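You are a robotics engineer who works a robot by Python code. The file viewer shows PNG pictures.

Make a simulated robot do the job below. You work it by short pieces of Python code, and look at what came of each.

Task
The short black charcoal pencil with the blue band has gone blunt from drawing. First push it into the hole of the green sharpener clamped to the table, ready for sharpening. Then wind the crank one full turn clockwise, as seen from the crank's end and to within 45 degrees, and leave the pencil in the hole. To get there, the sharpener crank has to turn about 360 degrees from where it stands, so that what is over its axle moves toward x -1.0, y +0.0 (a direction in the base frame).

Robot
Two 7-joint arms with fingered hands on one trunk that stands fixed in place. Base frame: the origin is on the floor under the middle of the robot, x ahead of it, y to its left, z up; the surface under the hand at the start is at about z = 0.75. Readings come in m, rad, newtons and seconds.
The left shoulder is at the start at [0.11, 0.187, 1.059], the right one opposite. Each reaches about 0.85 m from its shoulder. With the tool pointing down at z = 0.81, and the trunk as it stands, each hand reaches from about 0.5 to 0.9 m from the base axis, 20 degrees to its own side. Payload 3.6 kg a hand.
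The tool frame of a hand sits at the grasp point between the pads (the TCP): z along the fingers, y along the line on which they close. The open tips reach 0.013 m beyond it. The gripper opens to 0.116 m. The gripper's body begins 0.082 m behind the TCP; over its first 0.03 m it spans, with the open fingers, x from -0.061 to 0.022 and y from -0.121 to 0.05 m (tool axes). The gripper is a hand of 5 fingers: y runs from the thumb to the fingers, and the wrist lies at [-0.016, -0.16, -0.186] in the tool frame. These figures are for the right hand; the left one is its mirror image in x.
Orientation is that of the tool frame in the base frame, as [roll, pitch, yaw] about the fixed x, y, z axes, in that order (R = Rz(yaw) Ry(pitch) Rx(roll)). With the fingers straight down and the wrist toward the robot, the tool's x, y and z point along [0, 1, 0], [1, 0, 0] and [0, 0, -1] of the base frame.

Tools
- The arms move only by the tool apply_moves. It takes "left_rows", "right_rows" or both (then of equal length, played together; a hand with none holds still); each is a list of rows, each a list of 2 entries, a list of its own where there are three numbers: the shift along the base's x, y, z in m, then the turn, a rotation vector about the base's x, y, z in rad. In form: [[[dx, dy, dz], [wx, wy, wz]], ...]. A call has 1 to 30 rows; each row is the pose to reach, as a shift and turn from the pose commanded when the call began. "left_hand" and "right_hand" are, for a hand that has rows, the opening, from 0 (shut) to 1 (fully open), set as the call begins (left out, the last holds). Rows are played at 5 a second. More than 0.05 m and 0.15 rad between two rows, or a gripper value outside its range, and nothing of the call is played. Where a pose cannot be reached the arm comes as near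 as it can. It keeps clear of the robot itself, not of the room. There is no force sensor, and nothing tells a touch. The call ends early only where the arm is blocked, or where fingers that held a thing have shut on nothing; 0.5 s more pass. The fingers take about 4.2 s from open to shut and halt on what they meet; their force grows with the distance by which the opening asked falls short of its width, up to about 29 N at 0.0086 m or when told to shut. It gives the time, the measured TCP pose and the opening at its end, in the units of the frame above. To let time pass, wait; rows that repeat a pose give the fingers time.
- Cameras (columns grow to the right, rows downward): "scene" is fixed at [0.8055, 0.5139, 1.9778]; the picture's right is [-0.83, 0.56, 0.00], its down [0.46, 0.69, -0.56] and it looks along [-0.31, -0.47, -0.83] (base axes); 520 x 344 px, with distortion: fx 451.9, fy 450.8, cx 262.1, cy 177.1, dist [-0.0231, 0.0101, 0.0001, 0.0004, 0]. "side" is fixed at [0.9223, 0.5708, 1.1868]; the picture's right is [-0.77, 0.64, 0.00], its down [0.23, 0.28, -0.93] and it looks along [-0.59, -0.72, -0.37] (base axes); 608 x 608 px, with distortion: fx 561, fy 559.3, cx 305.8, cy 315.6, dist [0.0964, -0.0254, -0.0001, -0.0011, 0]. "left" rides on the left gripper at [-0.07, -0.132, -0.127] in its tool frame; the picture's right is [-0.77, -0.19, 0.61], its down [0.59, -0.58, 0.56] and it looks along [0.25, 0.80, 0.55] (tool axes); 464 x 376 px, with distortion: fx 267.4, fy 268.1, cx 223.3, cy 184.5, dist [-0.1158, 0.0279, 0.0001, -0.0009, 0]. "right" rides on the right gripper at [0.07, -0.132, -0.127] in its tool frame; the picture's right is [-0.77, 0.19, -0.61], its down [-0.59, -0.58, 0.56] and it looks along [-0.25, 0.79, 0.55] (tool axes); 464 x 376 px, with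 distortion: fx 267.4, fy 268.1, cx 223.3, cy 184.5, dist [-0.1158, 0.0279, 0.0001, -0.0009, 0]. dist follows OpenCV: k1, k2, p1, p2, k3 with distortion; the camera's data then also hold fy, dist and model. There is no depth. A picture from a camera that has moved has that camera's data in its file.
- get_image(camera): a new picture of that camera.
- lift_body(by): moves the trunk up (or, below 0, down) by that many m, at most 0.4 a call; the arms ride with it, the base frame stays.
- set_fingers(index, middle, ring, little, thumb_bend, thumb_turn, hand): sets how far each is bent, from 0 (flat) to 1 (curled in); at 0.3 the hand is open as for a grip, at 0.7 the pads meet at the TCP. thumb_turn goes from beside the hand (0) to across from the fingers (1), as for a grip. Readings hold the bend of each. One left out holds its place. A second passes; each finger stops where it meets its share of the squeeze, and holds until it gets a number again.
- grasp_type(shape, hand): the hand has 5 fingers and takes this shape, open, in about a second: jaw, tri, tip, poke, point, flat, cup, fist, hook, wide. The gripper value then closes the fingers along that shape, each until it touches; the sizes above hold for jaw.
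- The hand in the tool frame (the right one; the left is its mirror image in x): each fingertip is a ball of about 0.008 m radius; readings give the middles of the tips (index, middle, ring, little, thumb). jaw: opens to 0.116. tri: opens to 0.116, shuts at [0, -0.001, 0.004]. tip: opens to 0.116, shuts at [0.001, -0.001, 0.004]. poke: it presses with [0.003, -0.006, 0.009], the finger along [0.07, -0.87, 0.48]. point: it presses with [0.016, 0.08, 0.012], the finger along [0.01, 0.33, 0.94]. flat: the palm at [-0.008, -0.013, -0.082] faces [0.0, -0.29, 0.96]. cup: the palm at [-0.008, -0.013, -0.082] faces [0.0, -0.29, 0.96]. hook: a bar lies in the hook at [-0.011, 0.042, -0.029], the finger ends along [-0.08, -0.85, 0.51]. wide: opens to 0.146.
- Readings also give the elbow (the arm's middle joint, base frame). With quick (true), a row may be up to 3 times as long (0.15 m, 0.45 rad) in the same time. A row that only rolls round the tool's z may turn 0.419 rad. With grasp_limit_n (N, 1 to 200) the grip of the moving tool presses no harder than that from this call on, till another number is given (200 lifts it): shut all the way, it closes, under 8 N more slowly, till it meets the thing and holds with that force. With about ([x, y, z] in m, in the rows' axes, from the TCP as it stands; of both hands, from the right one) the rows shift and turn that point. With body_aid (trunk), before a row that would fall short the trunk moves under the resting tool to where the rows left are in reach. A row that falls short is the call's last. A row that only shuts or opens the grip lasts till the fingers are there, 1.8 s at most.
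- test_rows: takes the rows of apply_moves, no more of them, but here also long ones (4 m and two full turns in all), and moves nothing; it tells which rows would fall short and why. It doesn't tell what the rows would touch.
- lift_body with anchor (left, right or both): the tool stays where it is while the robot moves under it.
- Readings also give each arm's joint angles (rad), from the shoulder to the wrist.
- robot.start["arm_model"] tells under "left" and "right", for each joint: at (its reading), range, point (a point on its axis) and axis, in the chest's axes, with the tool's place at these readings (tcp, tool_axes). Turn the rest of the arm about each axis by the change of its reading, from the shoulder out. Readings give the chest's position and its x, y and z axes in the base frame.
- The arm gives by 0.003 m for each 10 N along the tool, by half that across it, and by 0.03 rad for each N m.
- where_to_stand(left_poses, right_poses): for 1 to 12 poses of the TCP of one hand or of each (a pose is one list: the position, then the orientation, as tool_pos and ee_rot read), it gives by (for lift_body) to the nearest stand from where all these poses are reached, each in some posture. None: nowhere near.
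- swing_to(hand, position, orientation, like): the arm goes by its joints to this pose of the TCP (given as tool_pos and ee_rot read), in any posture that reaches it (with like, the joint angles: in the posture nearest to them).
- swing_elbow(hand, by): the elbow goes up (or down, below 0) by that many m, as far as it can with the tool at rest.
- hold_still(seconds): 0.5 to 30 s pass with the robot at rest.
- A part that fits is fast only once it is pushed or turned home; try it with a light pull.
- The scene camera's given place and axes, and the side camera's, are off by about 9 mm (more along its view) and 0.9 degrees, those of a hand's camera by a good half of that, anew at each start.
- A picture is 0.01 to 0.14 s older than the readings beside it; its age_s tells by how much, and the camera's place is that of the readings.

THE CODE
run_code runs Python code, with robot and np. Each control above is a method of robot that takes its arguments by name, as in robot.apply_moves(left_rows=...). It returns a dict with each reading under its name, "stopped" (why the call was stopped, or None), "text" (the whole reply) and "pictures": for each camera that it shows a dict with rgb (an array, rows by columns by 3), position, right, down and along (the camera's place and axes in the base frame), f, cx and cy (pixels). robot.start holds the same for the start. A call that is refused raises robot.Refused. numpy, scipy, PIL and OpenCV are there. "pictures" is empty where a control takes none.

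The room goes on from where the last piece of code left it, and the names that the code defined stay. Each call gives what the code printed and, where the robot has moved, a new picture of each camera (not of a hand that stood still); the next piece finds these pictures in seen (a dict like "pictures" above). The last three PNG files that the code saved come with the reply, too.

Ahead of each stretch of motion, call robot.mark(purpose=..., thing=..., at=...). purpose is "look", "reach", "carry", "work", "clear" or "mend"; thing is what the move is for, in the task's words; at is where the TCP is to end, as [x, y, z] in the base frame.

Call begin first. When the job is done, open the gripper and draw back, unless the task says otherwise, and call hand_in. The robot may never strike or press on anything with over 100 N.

Request:
begin()

```text
The code runs in /workdir/runs/start0.
t: 0.0
left_tool_pos: [0.5122, 0.1727, 1.1025]
left_ee_rot: [3.14, 0.0, 1.57]
left_opening: 0.1159
left_shape: jaw
left_bend: [0.3, 0.3, 0.3, 0.3, 0.3, 0.98]
left_fingertips: [[-0.0091, 0.0666, 0.0046], [0.0094, 0.0665, 0.0046], [0.0279, 0.0656, 0.0002], [0.0439, 0.0661, -0.021], [-0.0001, -0.0671, 0.004]]
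left_joint angles: [1.52, 1.169, -0.276, 2.166, 1.258, -2.009, 1.051]
left_elbow: [0.3316, 0.4047, 1.0961]
right_tool_pos: [0.5346, -0.2414, 1.0352]
right_ee_rot: [3.14, -0.001, 1.57]
right_opening: 0.1162
right_shape: jaw
right_bend: [0.3, 0.3, 0.3, 0.3, 0.3, 0.98]
right_fingertips: [[0.0092, 0.0663, 0.0052], [-0.0094, 0.0657, 0.0049], [-0.0282, 0.0656, -0.0002], [-0.0441, 0.0662, -0.0206], [0.0009, -0.0668, 0.0049]]
right_joint angles: [1.073, 1.272, -0.037, 2.194, 1.171, -1.798, 0.846]
right_elbow: [0.2756, -0.4507, 1.0326]
trunk travel left (down, up): [-0.242, 0.52]
chest position: [0.0665, 0.0002, 1.0497]
chest axes: [[0.9751, -0.0002, -0.2218], [0.0002, 1.0, 0.0001], [0.2218, -0.0001, 0.9751]]
at 0 s; pictures: scene, right, left, side
```

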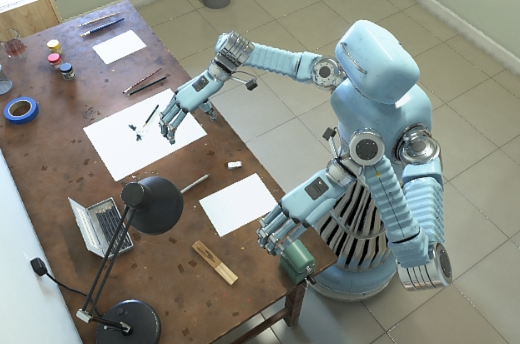

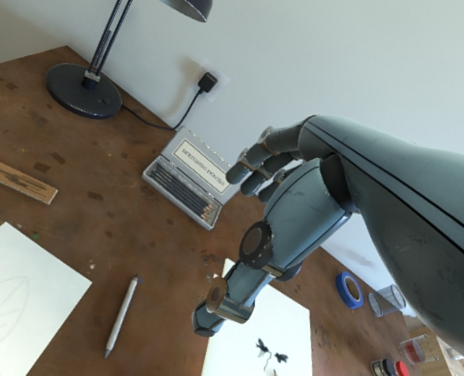

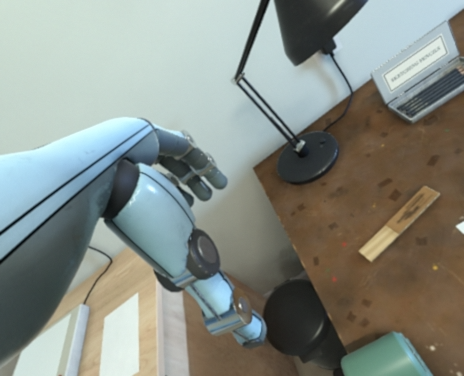

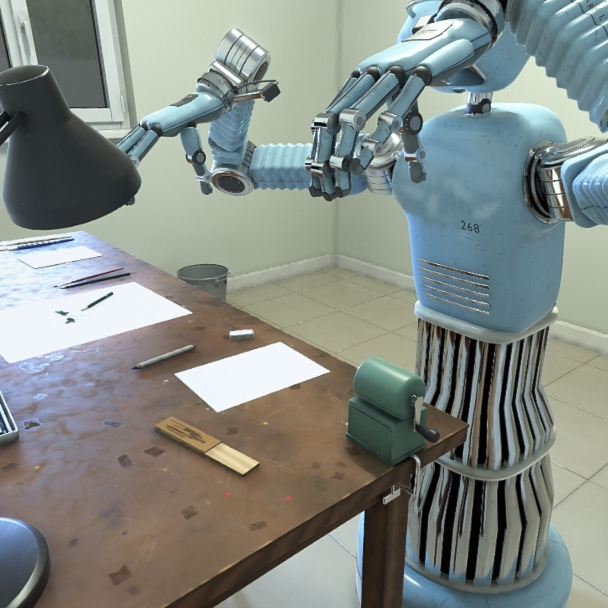

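```python
from PIL import Image
import cv2, os
print(robot.start.keys())
P=robot.start['pictures']
for k,v in P.items():
    print(k,{a:(b if a!='rgb' else b.shape) for a,b in v.items()})
print(robot.start['arm_model'])
def crop(p,box,s,name):
    im=Image.fromarray(p['rgb']).crop(box); im=im.resize((im.width*s,im.height*s),Image.BICUBIC); im.save(name)
crop(P['scene'],(70,60,220,200),7,'a.png')
crop(P['side'],(320,340,470,520),6,'b.png')
crop(P['side'],(0,230,220,390),5,'c.png')
```

```text
dict_keys(['stopped', 'text', 't', 'left_tool_pos', 'left_ee_rot', 'left_opening', 'left_shape', 'left_bend', 'left_fingertips', 'left_joint angles', 'left_elbow', 'right_tool_pos', 'right_ee_rot', 'right_opening', 'right_shape', 'right_bend', 'right_fingertips', 'right_joint angles', 'right_elbow', 'trunk travel left (down, up)', 'chest position', 'chest axes', 'pictures', 'arm_model'])
scene {'position': array([0.8055, 0.5139, 1.9778]), 'right': array([-0.8314,  0.5557,  0.    ]), 'down': array([ 0.4587,  0.6863, -0.5644]), 'along': array([-0.3137, -0.4693, -0.8255]), 'f': 451.9, 'cx': 262.1, 'cy': 177.1, 'fy': 450.8, 'dist': array([-0.0231,  0.0101,  0.0001,  0.0004,  0.    ]), 'model': 'radial', 'age_s': 0.115, 'rgb': (344, 520, 3)}
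right {'position': array([ 0.4027, -0.1735,  1.1649]), 'right': array([ 0.1868, -0.7685,  0.6119]), 'down': array([-0.5769, -0.59  , -0.5648]), 'along': array([ 0.7951, -0.2475, -0.5537]), 'f': 267.4, 'cx': 223.3, 'cy': 184.5, 'fy': 268.1, 'dist': array([-1.158e-01,  2.790e-02,  1.000e-04, -9.000e-04,  0.000e+00]), 'model': 'radial', 'age_s': 0.12, 'rgb': (376, 464, 3)}
left {'position': array([0.3811, 0.1033, 1.2277]), 'right': array([-0.1863, -0.7692, -0.6113]), 'down': array([-0.5784,  0.5888, -0.5646]), 'along': array([ 0.7942,  0.2484, -0.5547]), 'f': 267.4, 'cx': 223.3, 'cy': 184.5, 'fy': 268.1, 'dist': array([-1.158e-01,  2.790e-02,  1.000e-04, -9.000e-04,  0.000e+00]), 'model': 'radial', 'age_s': 0.104, 'rgb': (376, 464, 3)}
side {'position': array([0.9223, 0.5708, 1.1868]), 'right': array([-0.7693,  0.6389,  0.    ]), 'down': array([ 0.2348,  0.2828, -0.93  ]), 'along': array([-0.5941, -0.7155, -0.3675]), 'f': 561.0, 'cx': 305.8, 'cy': 315.6, 'fy': 559.3, 'dist': array([ 0.0964, -0.0254, -0.0001, -0.0011,  0.    ]), 'model': 'radial', 'age_s': 0.123, 'rgb': (608, 608, 3)}
{'left': {'at': [1.52036, 1.1692, -0.27489, 2.16665, 1.25891, -2.00887, 1.05016], 'range': [[-1.15192, 2.96706], [-0.40143, 2.56563], [-2.56563, 2.56563], [0.03491, 2.51327], [-2.86234, 2.86234], [-2.00713, 2.00713], [-3.00197, 3.00197]], 'point': [[0.0196, 0.1246, 0.0001], [0.0396, 0.187, 0.0183], [0.1, 0.2562, 0.0365], [0.2482, 0.4046, 0.1041], [0.2541, 0.3427, 0.178], [0.2246, 0.1888, 0.2955], [0.2726, 0.1888, 0.2687]], 'axis': [[0.0001, -0.9554, -0.2955], [0.05, -0.2951, 0.9542], [-0.6446, -0.7393, -0.1948], [0.7207, -0.5024, -0.4777], [0.1505, 0.786, -0.5996], [-0.4229, -0.497, -0.7577], [-0.873, -0.0005, 0.4876]], 'slides': [False, False, False, False, False, False, False], 'tcp': [0.422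, 0.1727, 0.1493], 'tool_axes': [[-0.0002, 1.0, 0.0006], [0.9751, 0.0, 0.2218], [0.2218, 0.0007, -0.9751]]}, 'right': {'at': [1.07373, 1.27165, -0.03595, 2.19458, 1.17181, -1.79769, 0.84648], 'range': [[-1.15192, 2.96706], [-0.40143, 2.56563], [-2.56563, 2.56563], [0.03491, 2.51327], [-2.86234, 2.86234], [-2.00713, 2.00713], [-3.00197, 3.00197]], 'point': [[0.0196, -0.1245, 0.0001], [0.0372, -0.1894, 0.0101], [0.0836, -0.2707, 0.0089], [0.2065, -0.4524, 0.0301], [0.2377, -0.4009, 0.1058], [0.2609, -0.2579, 0.2375], [0.3089, -0.2579, 0.2107]], 'axis': [[-0.0001, -0.9553, 0.2956], [-0.4765, -0.2598, -0.8399], [0.4957, -0.8684, -0.0126], [-0.7085, -0.4127, 0.5724], [0.1182, 0.7303, 0.6728], [0.3658, -0.662, 0.6542], [0.8729, 0.0002, -0.4879]], 'slides': [False, False, False, False, False, False, False], 'tcp': [0.4582, -0.2417, 0.0913], 'tool_axes': [[-0.0005, 1.0, -0.0006], [0.9752, 0.0007, 0.2215], [0.2215, -0.0005, -0.9752]]}}
at 0 s; pictures: a.png, b.png, c.png
```

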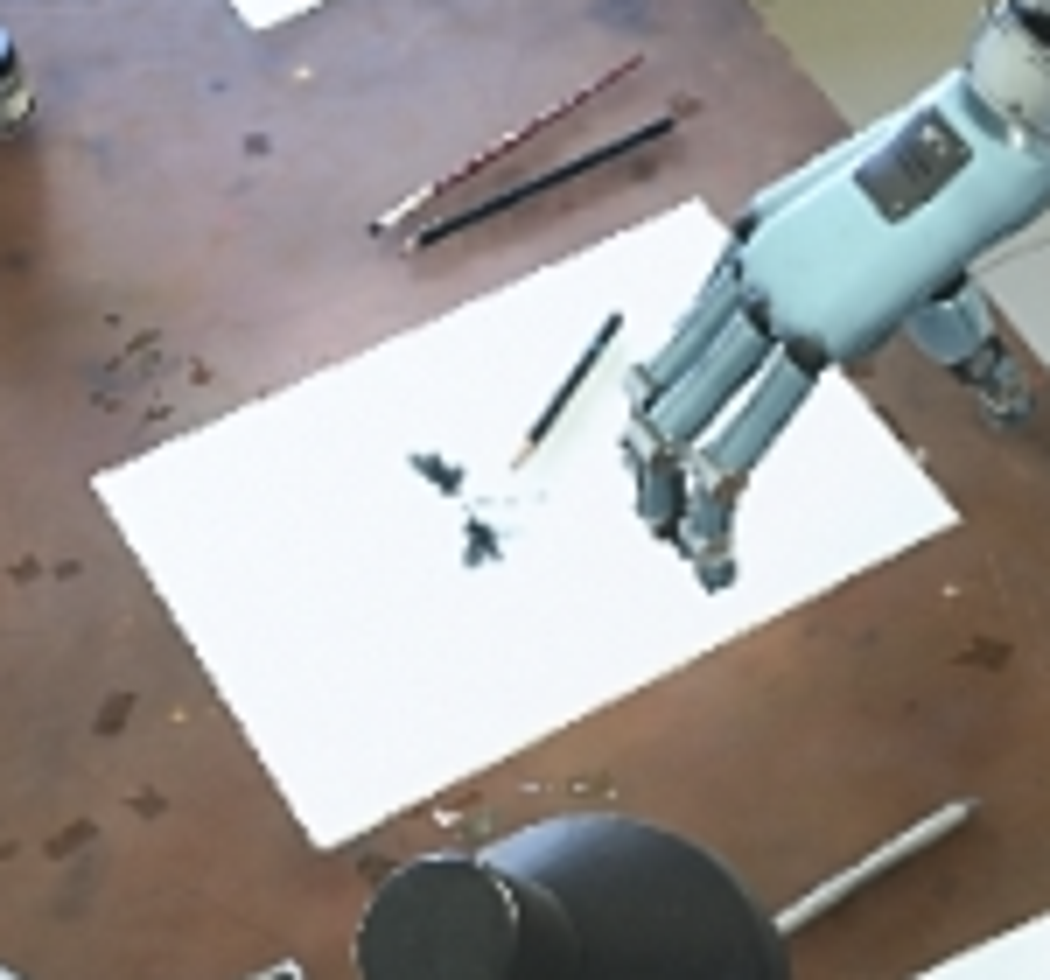

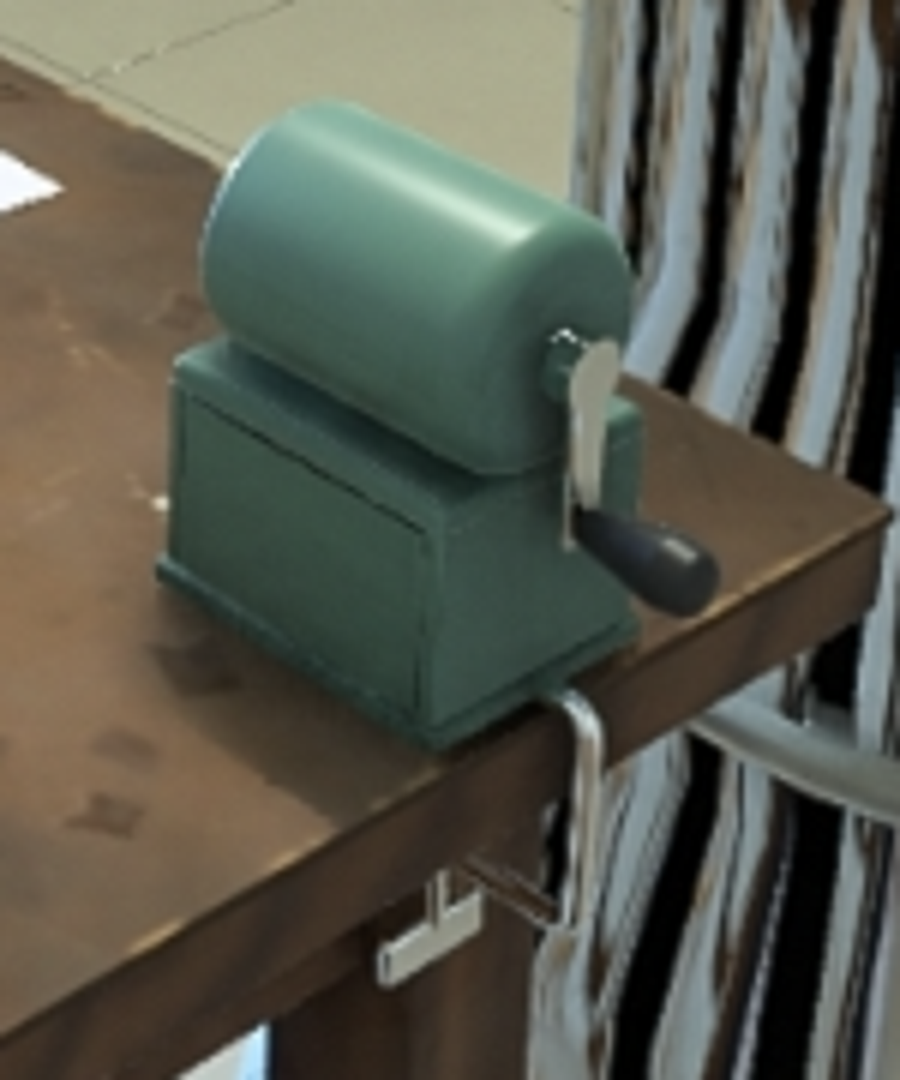

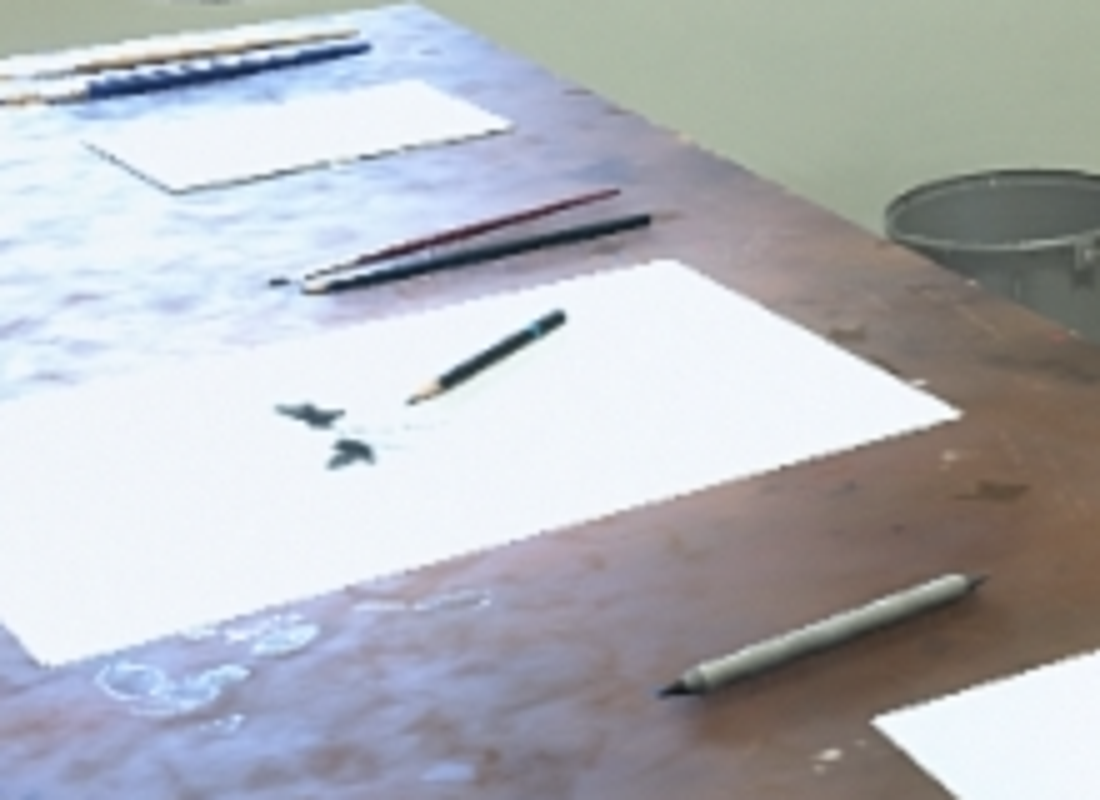

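```python
from scipy.spatial.transform import Rotation as Rot
def Kd(p): return np.array([[p['f'],0,p['cx']],[0,p['fy'],p['cy']],[0,0,1.]]), np.array(p['dist'],float)
def camR(p):
    M=np.array([p['right'],p['down'],p['along']],float).T
    u,s,vt=np.linalg.svd(M); return u@vt
def ray(p,u,v):
    K,d=Kd(p)
    x=cv2.undistortPointsIter(np.array([[[u,v]]],float),K,d,None,None,(3,100,1e-9))[0,0]
    r=camR(p)@np.array([x[0],x[1],1]); return np.array(p['position'],float), r/np.linalg.norm(r)
def proj(p,X):
    K,d=Kd(p); X=np.atleast_2d(np.array(X,float))
    c=(X-p['position'])@camR(p)
    return cv2.projectPoints(c.reshape(-1,1,3),np.zeros(3),np.zeros(3),K,d)[0].reshape(-1,2)
def onz(p,u,v,z):
    o,r=ray(p,u,v); return o+r*(z-o[2])/r[2]
def onplane(p,u,v,ax,val):
    o,r=ray(p,u,v); return o+r*(val-o[ax])/r[ax]
def tri(*obs):
    A=np.zeros((3,3));b=np.zeros(3);L=[]
    for p,u,v in obs:
        o,r=ray(p,u,v);M=np.eye(3)-np.outer(r,r);A+=M;b+=M@o;L.append((o,M))
    X=np.linalg.solve(A,b); return X,[round(float(np.linalg.norm(M@(X-o))),4) for o,M in L]
def uc(box,s,x,y): return (box[0]+(x+.5)/s-.5, box[1]+(y+.5)/s-.5)
np.set_printoptions(precision=4,suppress=True)
A=(70,60);C=(0,230);B=(320,340)
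sc,sd=P['scene'],P['side']
for n,a,c in [('tip',(512,470),(407,404)),('end',(620,315),(565,315)),('papercorner1',(697,198),(672,259)),('pc2',(961,519),(962,413)),('pc3',(320,850),(48,667)),('stumpend',(980,803),(988,577)),('longend',(675,122),(652,218))]:
    a=uc(A,7,*a);c=uc(C,5,*c)
    print(n,tri((sc,*a),(sd,*c)),onz(sc,*a,.753),onz(sd,*c,.753))
crop(sc,(250,210,340,310),10,'a.png')
crop(P['left'],(300,280,464,376),6,'b.png')
crop(P['right'],(180,240,340,376),6,'c.png')
```

```text
tip (array([ 0.5714, -0.5977,  0.7547]), [0.0017, 0.0017]) [ 0.5726 -0.6     0.753 ] [ 0.5686 -0.6013  0.753 ]
end (array([ 0.478 , -0.6622,  0.7567]), [0.002, 0.002]) [ 0.4787 -0.6668  0.753 ] [ 0.4725 -0.6715  0.753 ]
papercorner1 (array([ 0.4029, -0.7195,  0.754 ]), [0.0029, 0.0029]) [ 0.4051 -0.722   0.753 ] [ 0.3995 -0.7203  0.753 ]
pc2 (array([ 0.3974, -0.4425,  0.754 ]), [0.002, 0.002]) [ 0.3987 -0.4444  0.753 ] [ 0.3947 -0.4435  0.753 ]
pc3 (array([ 0.7468, -0.441 ,  0.7468]), [0.0012, 0.0012]) [ 0.7482 -0.4365  0.753 ] [ 0.7482 -0.4261  0.753 ]
stumpend (array([ 0.476 , -0.2842,  0.7559]), [0.0033, 0.0033]) [ 0.4779 -0.288   0.753 ] [ 0.4704 -0.2878  0.753 ]
longend (array([ 0.3879, -0.7745,  0.7589]), [0.0025, 0.0025]) [ 0.3881 -0.782   0.753 ] [ 0.3786 -0.7911  0.753 ]
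at 0 s; pictures: a.png, b.png, c.png
```

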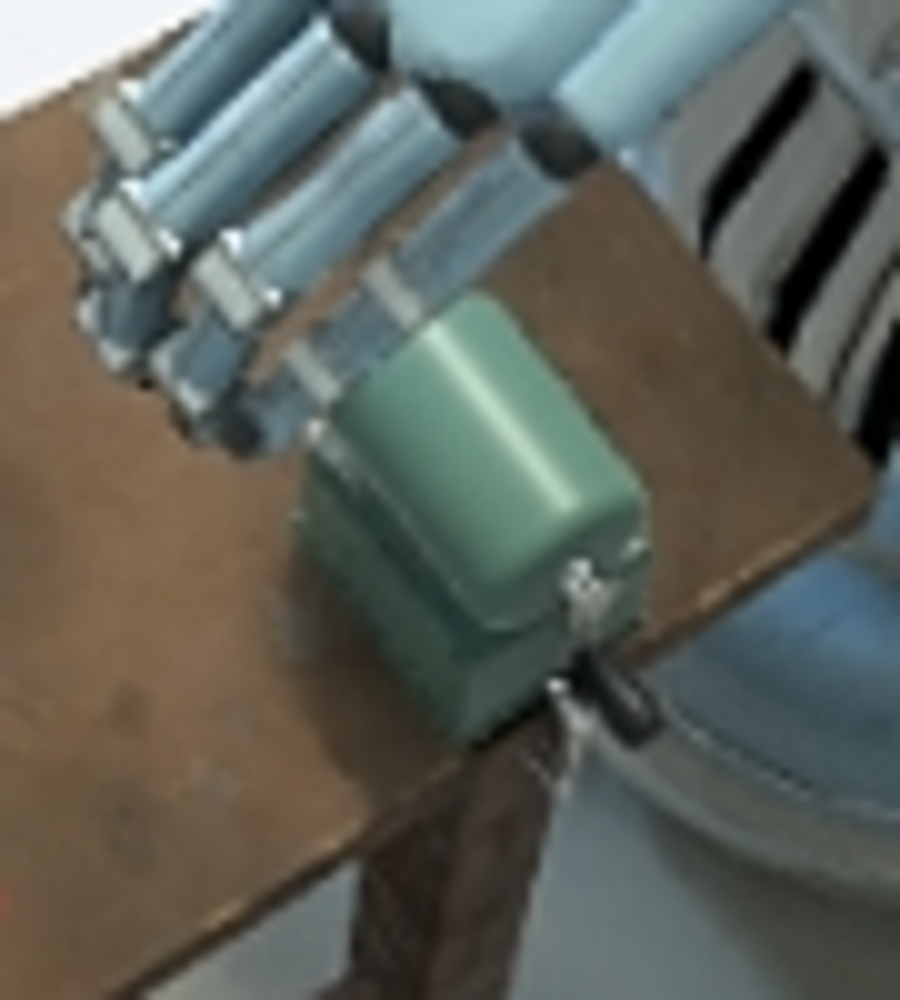

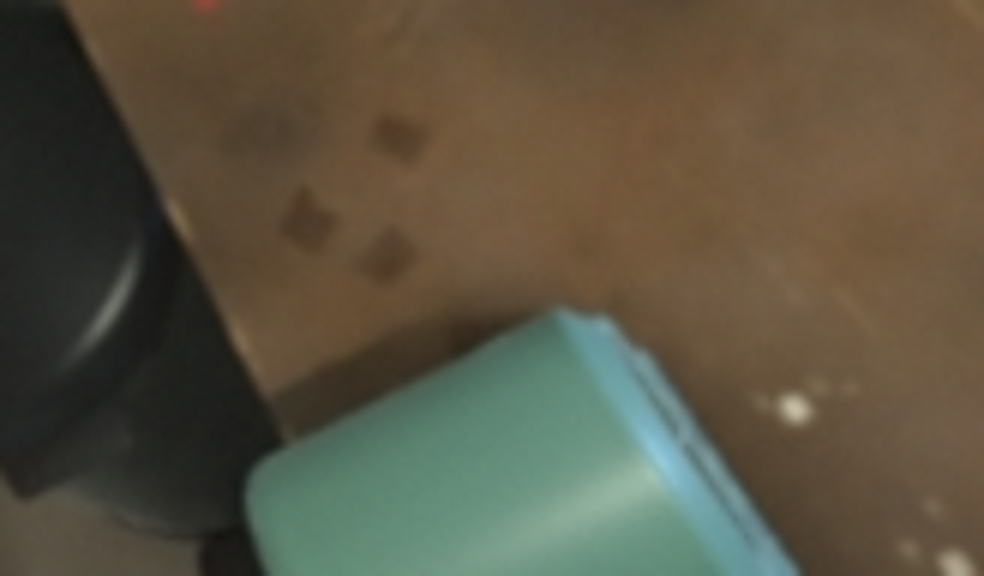

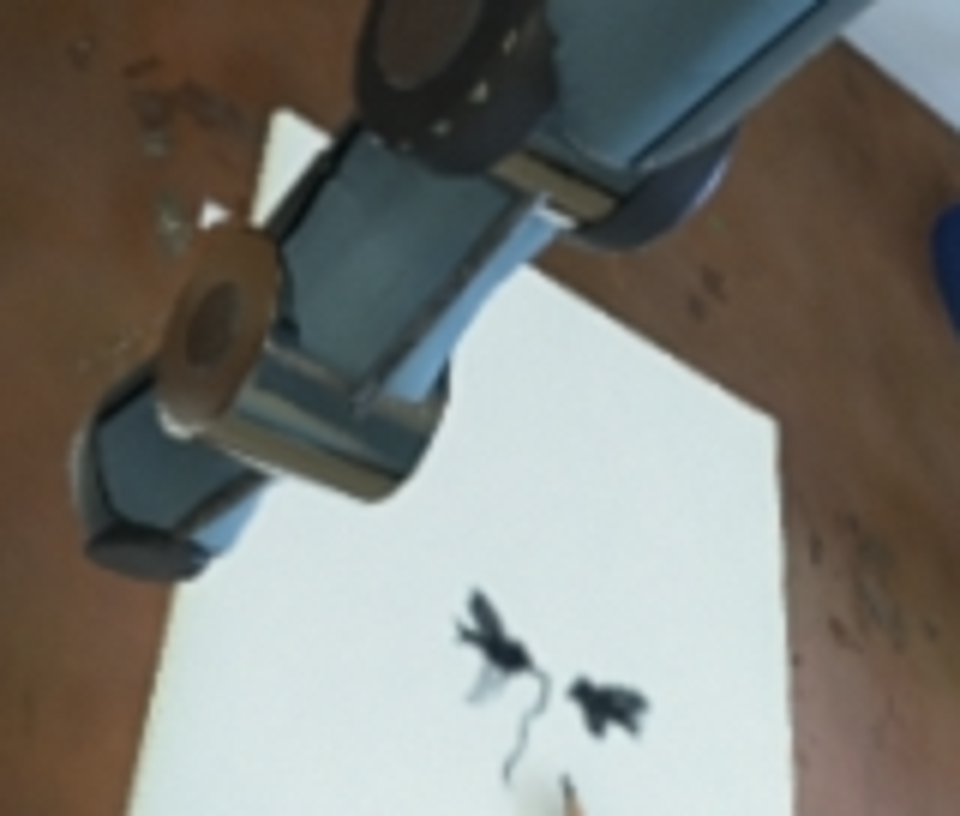

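```python
S=(250,210)
for n,a,c in [('axle',(580,572),(597,365)),('knobend',(650,727),(695,582)),('knobroot',(585,660),(585,525)),('tablecorner',(872,492),(890,512)),('basecorner',(463,745),(437,750)),('boxtop',(470,650),(440,513))]:
    a=uc(S,10,*a);c=uc(B,6,*c)
    print(n,tri((sc,*a),(sd,*c)))
for n,c in [('base ++',(437,750)),('base +-',(157,578)),('base -+',(640,640)),('tc',(890,512))]:
    print(n,onz(sd,*uc(B,6,*c),.75))
pr=P['right']
print(onz(pr,*uc((180,240),6,565,773),.753), onz(pr,*uc((180,240),6,277,105),.75),onz(pr,*uc((180,240),6,779,421),.75),onz(sc,*uc(A,7,90,483),.75))
```

```text
axle (array([0.4266, 0.1822, 0.8309]), [0.0081, 0.0081])
knobend (array([0.4287, 0.2163, 0.7962]), [0.0049, 0.0049])
knobroot (array([0.4325, 0.1912, 0.7984]), [0.0046, 0.0046])
tablecorner (array([0.3164, 0.186 , 0.7531]), [0.0069, 0.0069])
basecorner (array([0.4607, 0.1788, 0.7487]), [0.005, 0.005])
boxtop (array([0.4577, 0.1728, 0.8024]), [0.0053, 0.0053])
base ++ [0.4593 0.1841 0.75  ]
base +- [0.461  0.1009 0.75  ]
base -+ [0.3951 0.1857 0.75  ]
tc [0.3088 0.1894 0.75  ]
[ 0.6047 -0.5801  0.753 ] [ 0.7805 -0.4192  0.75  ] [ 0.7875 -0.7006  0.75  ] [ 0.7552 -0.7153  0.75  ]
at 0 s; pictures: none, as the robot has not moved
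```

```python
def grab(cam,n=6):
    ps=[robot.get_image(camera=cam)['pictures'][cam] for i in range(n)]
    p=dict(ps[0]); p['rgb']=np.mean([q['rgb'].astype(float) for q in ps],0).round().astype(np.uint8)
    p['poss']=np.array([q['position'] for q in ps])
    return p
G0={c:grab(c) for c in ['scene','side','left','right']}
for c in G0: print(c,G0[c]['poss'].std(0),G0[c]['position'],G0[c]['along'])
def ortho(p,x0,x1,y0,y1,res=0.001,z=0.75):
    xs=np.arange(x1,x0,-res);ys=np.arange(y1,y0,-res)
    X,Y=np.meshgrid(xs,ys,indexing='ij')
    W=np.stack([X.ravel(),Y.ravel(),np.full(X.size,z)],1)
    c=(W-p['position'])@camR(p)
    x=c[:,0]/c[:,2];y=c[:,1]/c[:,2];r2=x*x+y*y;d=p['dist']
    k=1+d[0]*r2+d[1]*r2*r2
    u=(x*k+2*d[2]*x*y+d[3]*(r2+2*x*x))*p['f']+p['cx'];v=(y*k+d[2]*(r2+2*y*y)+2*d[3]*x*y)*p['fy']+p['cy']
    bad=(c[:,2]<=0)|(r2>2.2);u[bad]=-10
    return cv2.remap(p['rgb'],u.reshape(X.shape).astype(np.float32),v.reshape(X.shape).astype(np.float32),cv2.INTER_CUBIC)
O={c:ortho(G0[c],0.28,1.0,-0.85,0.25) for c in G0}
Image.fromarray(O['scene']).save('a.png');Image.fromarray(O['side']).save('b.png')
Image.fromarray(np.vstack([O['left'],O['right']])).save('c.png')
```

```text
scene [0. 0. 0.] [0.8055 0.5139 1.9778] [-0.3137 -0.4693 -0.8255]
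side [0. 0. 0.] [0.9223 0.5708 1.1868] [-0.5941 -0.7155 -0.3675]
left [0. 0. 0.] [0.3811 0.1033 1.2277] [ 0.7942  0.2484 -0.5547]
right [0. 0. 0.] [ 0.4027 -0.1735  1.1649] [ 0.7951 -0.2475 -0.5537]
at 0 s; pictures: a.png, b.png, c.png
```

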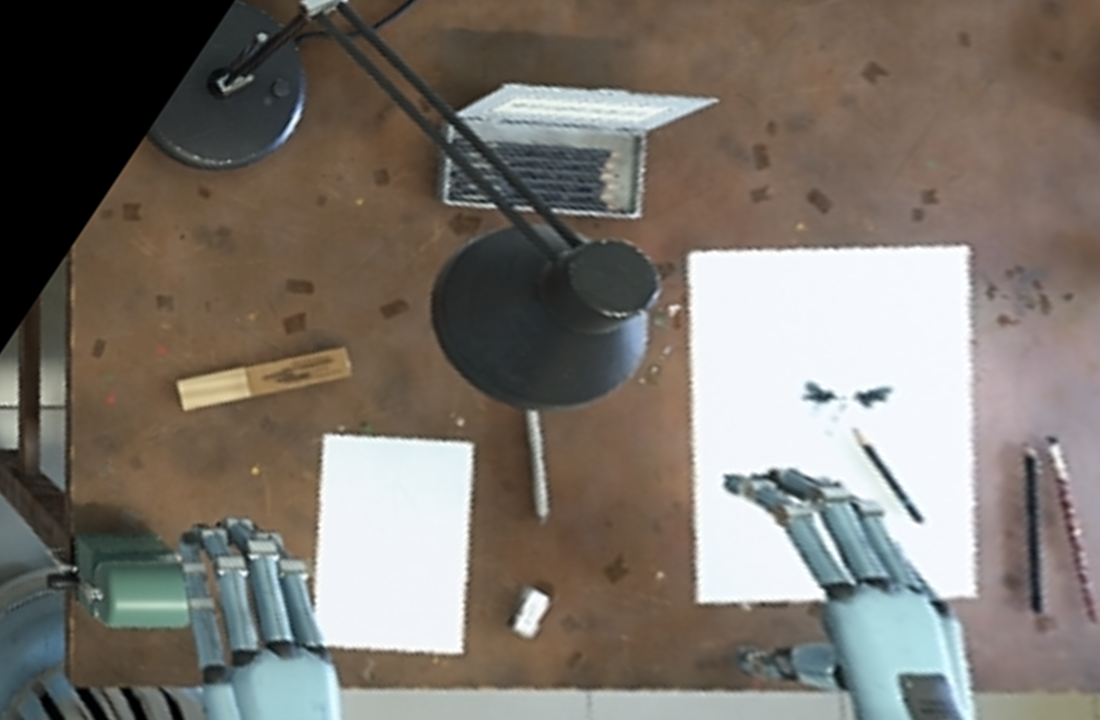

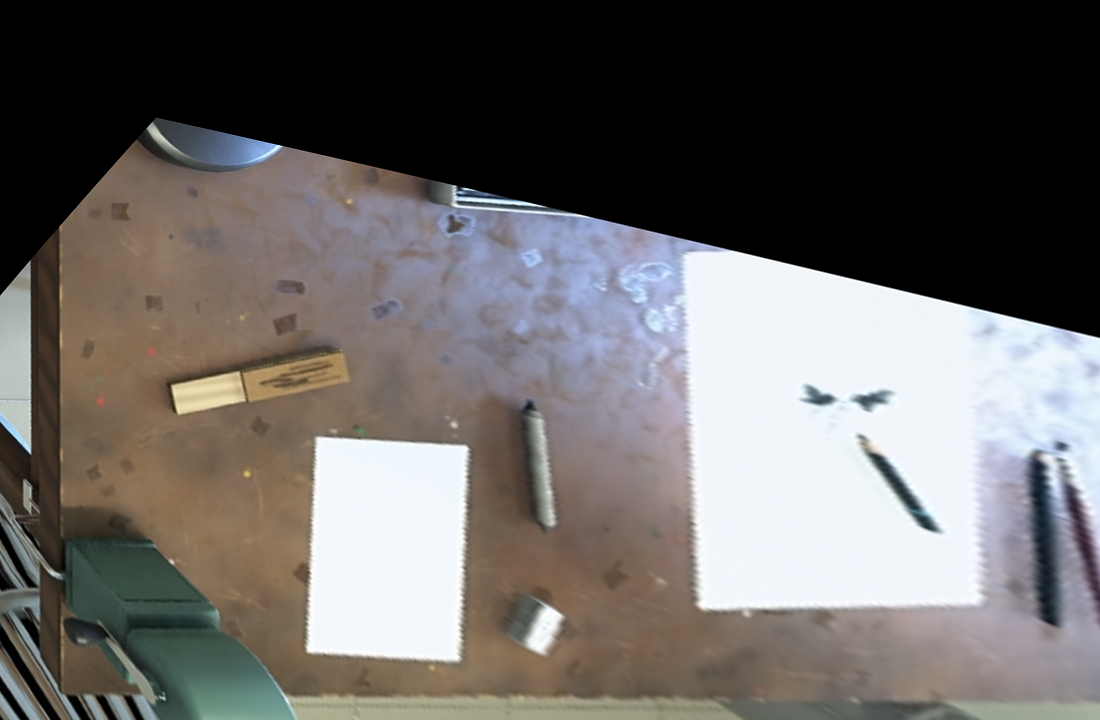

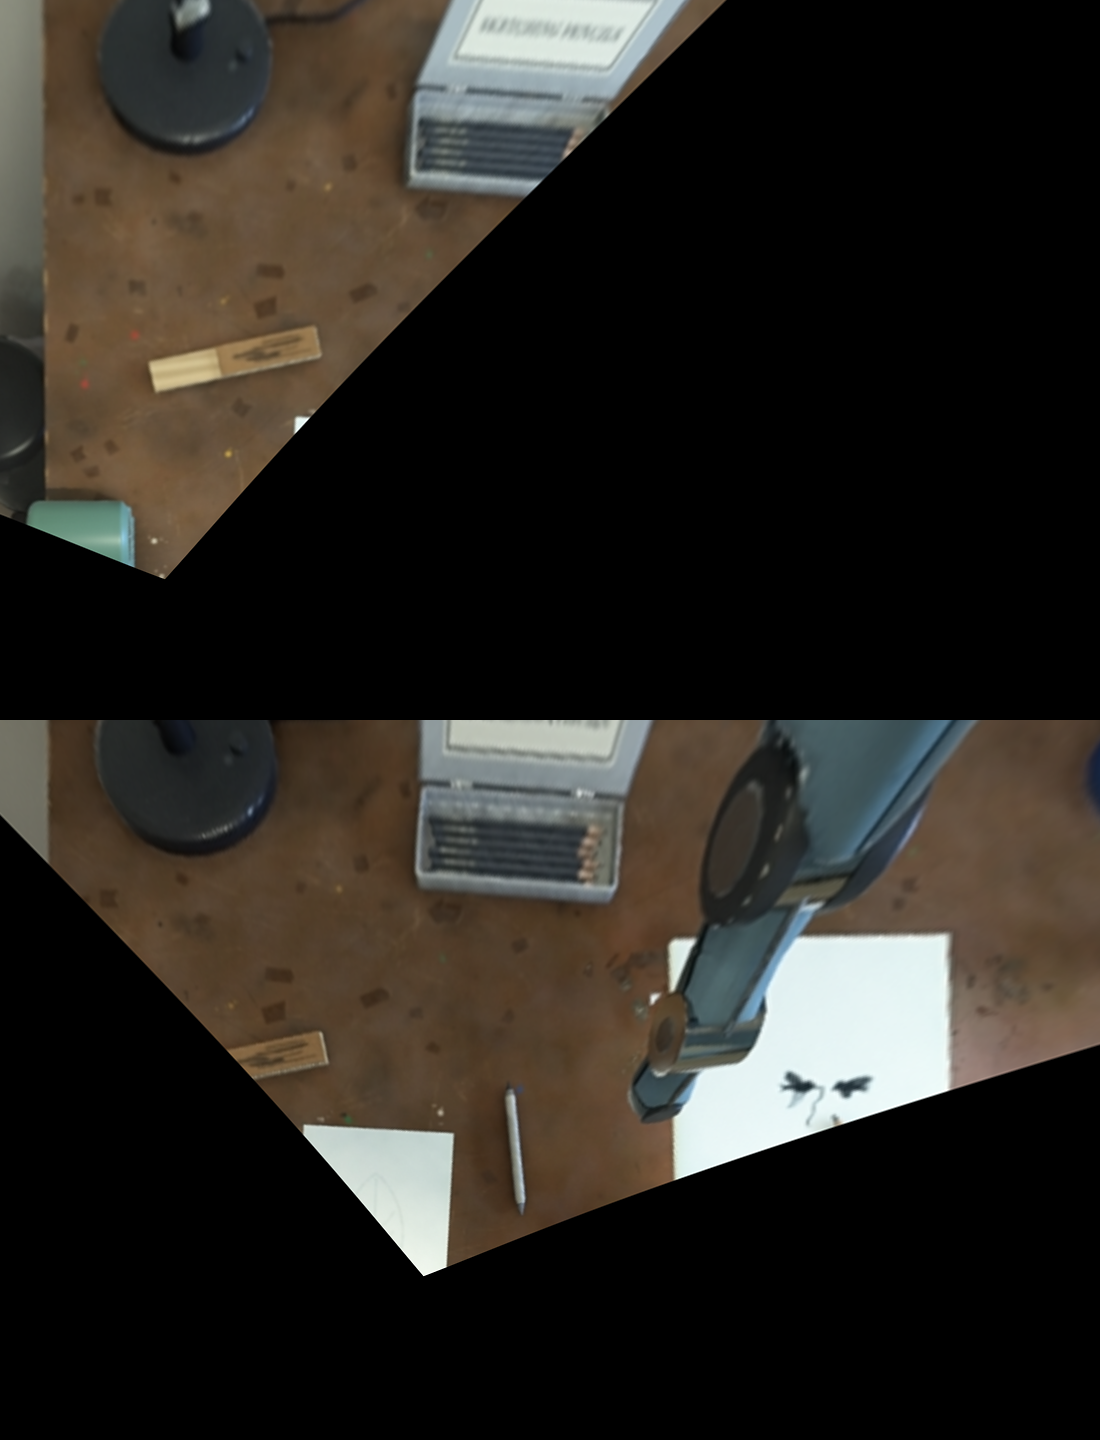

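```python
from scipy.optimize import least_squares
F={1:dict(scene=(132,211),side=(120,211),left=(102,197),right=(108,898)),
2:dict(scene=(204,192),side=(192,192),left=(175,177),right=(182,879)),
3:dict(scene=(360,202),side=(349,201),left=(329,187),right=(338,889)),
4:dict(scene=(300,287),side=(291,287),left=(270,271),right=(279,975)),
5:dict(scene=(295,323),side=(285,324),left=(265,306),right=(274,1011)),
6:dict(scene=(394,309),side=(386,309),left=(363,292),right=(374,997)),
7:dict(scene=(165,302),side=(154,303),left=(137,287)),
8:dict(scene=(99,348),side=(88,349),left=(72,332)),
9:dict(scene=(162,351),side=(152,352),left=(135,335)),
10:dict(scene=(111,399),side=(100,401),left=(85,384)),
11:dict(scene=(255,470),side=(247,474),left=(228,454)),
12:dict(scene=(324,434),side=(315,437),left=(295,417),right=(304,1125)),
13:dict(scene=(473,443),side=(469,446),right=(454,1134)),
14:dict(scene=(463,654),side=(460,661)),
15:dict(scene=(460,421),side=(454,425),right=(440,1112)),
16:dict(scene=(689,252),side=(683,253),right=(668,939)),
17:dict(scene=(969,245),right=(950,933)),
18:dict(scene=(697,603),side=(697,609)),
19:dict(scene=(976,597),side=(981,604)),
20:dict(scene=(616,569),side=(615,574)),
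21:dict(scene=(873,397),side=(874,401),right=(852,1085)),
22:dict(scene=(381,177),left=(350,162),right=(361,863))}
for c in G0: G0[c]['cam']=c
OBS=[] # (pic, name, u, v, sigma)
PT={}  # name -> dict(kind, X)
for k,d in F.items():
    for c,(col,row) in d.items():
        if c=='right': row-=720
        X=[1.0-row*.001,.25-col*.001,.75]
        u,v=proj(G0[c],X)[0]; OBS.append((G0[c],'t%d'%k,u,v,0.5))
        PT['t%d'%k]=dict(kind='table',X=np.array(X))
CAMS=['scene','side','left','right']
CAL={c:np.zeros(6) for c in CAMS}; ZT=0.75
def corr(p,cal=None):
    e=(cal or CAL)[p['cam']]; R=camR(p); q=dict(p)
    q['position']=np.array(p['position'])+R@e[:3]; R2=R@Rot.from_rotvec(e[3:]).as_matrix()
    q['right'],q['down'],q['along']=R2.T; return q
def BA(verbose=True):
    global ZT
    names=[n for n in PT if PT[n]['kind']!='fixed']; idx={};x0=[*np.concatenate([CAL[c] for c in CAMS]),ZT]
    for n in names:
        idx[n]=len(x0); x0+=list(PT[n]['X'][:2] if PT[n]['kind']=='table' else PT[n]['X'])
    def getX(x,n):
        k=PT[n]['kind']
        if k=='fixed': return PT[n]['X']
        i=idx[n]; return np.array([x[i],x[i+1],x[24]+PT[n].get('dz',0)]) if k=='table' else x[i:i+3]
    groups={}
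    for o in OBS: groups.setdefault(id(o[0]),[]).append(o)
    def res(x):
        cal={c:x[6*i:6*i+6] for i,c in enumerate(CAMS)}; r=[]
        for g in groups.values():
            q=corr(g[0][0],cal); uv=proj(q,[getX(x,o[1]) for o in g])
            r+=list(((uv-np.array([o[2:4] for o in g]))/np.array([o[4] for o in g])[:,None]).ravel())
        for c in CAMS:
            s=1 if c in('scene','side') else .55
            r+=list(cal[c]/(s*np.array([.006,.006,.010,.009,.009,.009])))
        r.append((x[24]-.75)/.01); return np.array(r)
    s=least_squares(res,np.array(x0),x_scale=0.001,loss='soft_l1',f_scale=2.5)
    x=s.x; cov=np.linalg.inv(s.jac.T@s.jac); sdv=np.sqrt(np.diag(cov))
    for i,c in enumerate(CAMS): CAL[c]=x[6*i:6*i+6].copy()
    ZT=x[24]
    for n in names: PT[n]['X']=getX(x,n).copy(); PT[n]['sd']=sdv[idx[n]:idx[n]+(2 if PT[n]['kind']=='table' else 3)]
    if verbose:
        for i,c in enumerate(CAMS): print(c,CAL[c],sdv[6*i:6*i+6])
        print('ZT',ZT,sdv[24],'rms',np.sqrt(np.mean(s.fun**2)))
        for o in OBS:
            e=proj(corr(o[0]),PT[o[1]]['X'])[0]-o[2:4]
            if np.linalg.norm(e)>2.5*o[4]: print('out',o[0]['cam'],o[1],e)
BA()
print(PT['t21'],PT['t11'])
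def TR(r,h): return np.array(r[h+'_tool_pos']),Rot.from_euler('xyz',r[h+'_ee_rot']).as_matrix()
def tips(r,h):
    t,R=TR(r,h); return np.array(r[h+'_fingertips'])@R.T+t
def show(p,box,s,name,pts=None,rad=None,gain=1.0,lines=None):
    im=Image.fromarray(p['rgb']).crop(box); im=np.array(im.resize((im.width*s,im.height*s),Image.BICUBIC))
    if gain!=1: im=(255*(im/255.)**(1/gain)).astype(np.uint8)
    q=corr(p)
    f=lambda uv:(int(round(((uv[0]-box[0]+.5)*s-.5)*16)),int(round(((uv[1]-box[1]+.5)*s-.5)*16)))
    if pts is not None:
        for X in pts:
            uv=proj(q,X)[0]; d=np.linalg.norm(X-q['position'])
            cv2.circle(im,f(uv),32,(255,0,0),-1,cv2.LINE_AA,4)
            if rad: cv2.circle(im,f(uv),int(16*s*rad*p['f']/d),(255,0,0),1,cv2.LINE_AA,4)
    if lines is not None:
        for L in lines:
            uv=proj(q,L)
            for a,b in zip(uv[:-1],uv[1:]): cv2.line(im,f(a),f(b),(255,255,0),1,cv2.LINE_AA,4)
    Image.fromarray(im).save(name); return im
r0=robot.start
T=np.vstack([tips(r0,'left'),tips(r0,'right')])
show(G0['side'],(100,90,450,230),4,'a.png',T,.008)
show(G0['scene'],(140,80,330,280),5,'b.png',T,.008)
a=show(G0['left'],(140,110,300,370),4,'c.png',T[:5],.008);b=show(G0['right'],(160,110,320,370),4,'c.png',T[5:],.008)
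Image.fromarray(np.hstack([a,b])).save('c.png')
```

```text
scene [-0.0018  0.0053 -0.0039 -0.0113 -0.0012 -0.0061] [0.0049 0.0053 0.0075 0.004  0.004  0.0037]
side [-0.0042 -0.0008 -0.0042 -0.0084 -0.0049 -0.0004] [0.0035 0.0035 0.0056 0.0019 0.0033 0.0024]
left [ 0.0012 -0.0035 -0.0035  0.0038  0.0033 -0.0036] [0.0026 0.0028 0.0035 0.0037 0.004  0.0035]
right [-0.0046  0.0015 -0.0057 -0.0037 -0.0056 -0.0042] [0.0032 0.0028 0.0035 0.0038 0.0037 0.0025]
ZT 0.7558864885712382 0.004051377662707144 rms 0.43581589245170843
{'kind': 'table', 'X': array([ 0.6224, -0.5893,  0.7559]), 'sd': array([0.0043, 0.006 ])} {'kind': 'table', 'X': array([0.5452, 0.0156, 0.7559]), 'sd': array([0.0033, 0.0028])}
at 0 s; pictures: a.png, b.png, c.png
```

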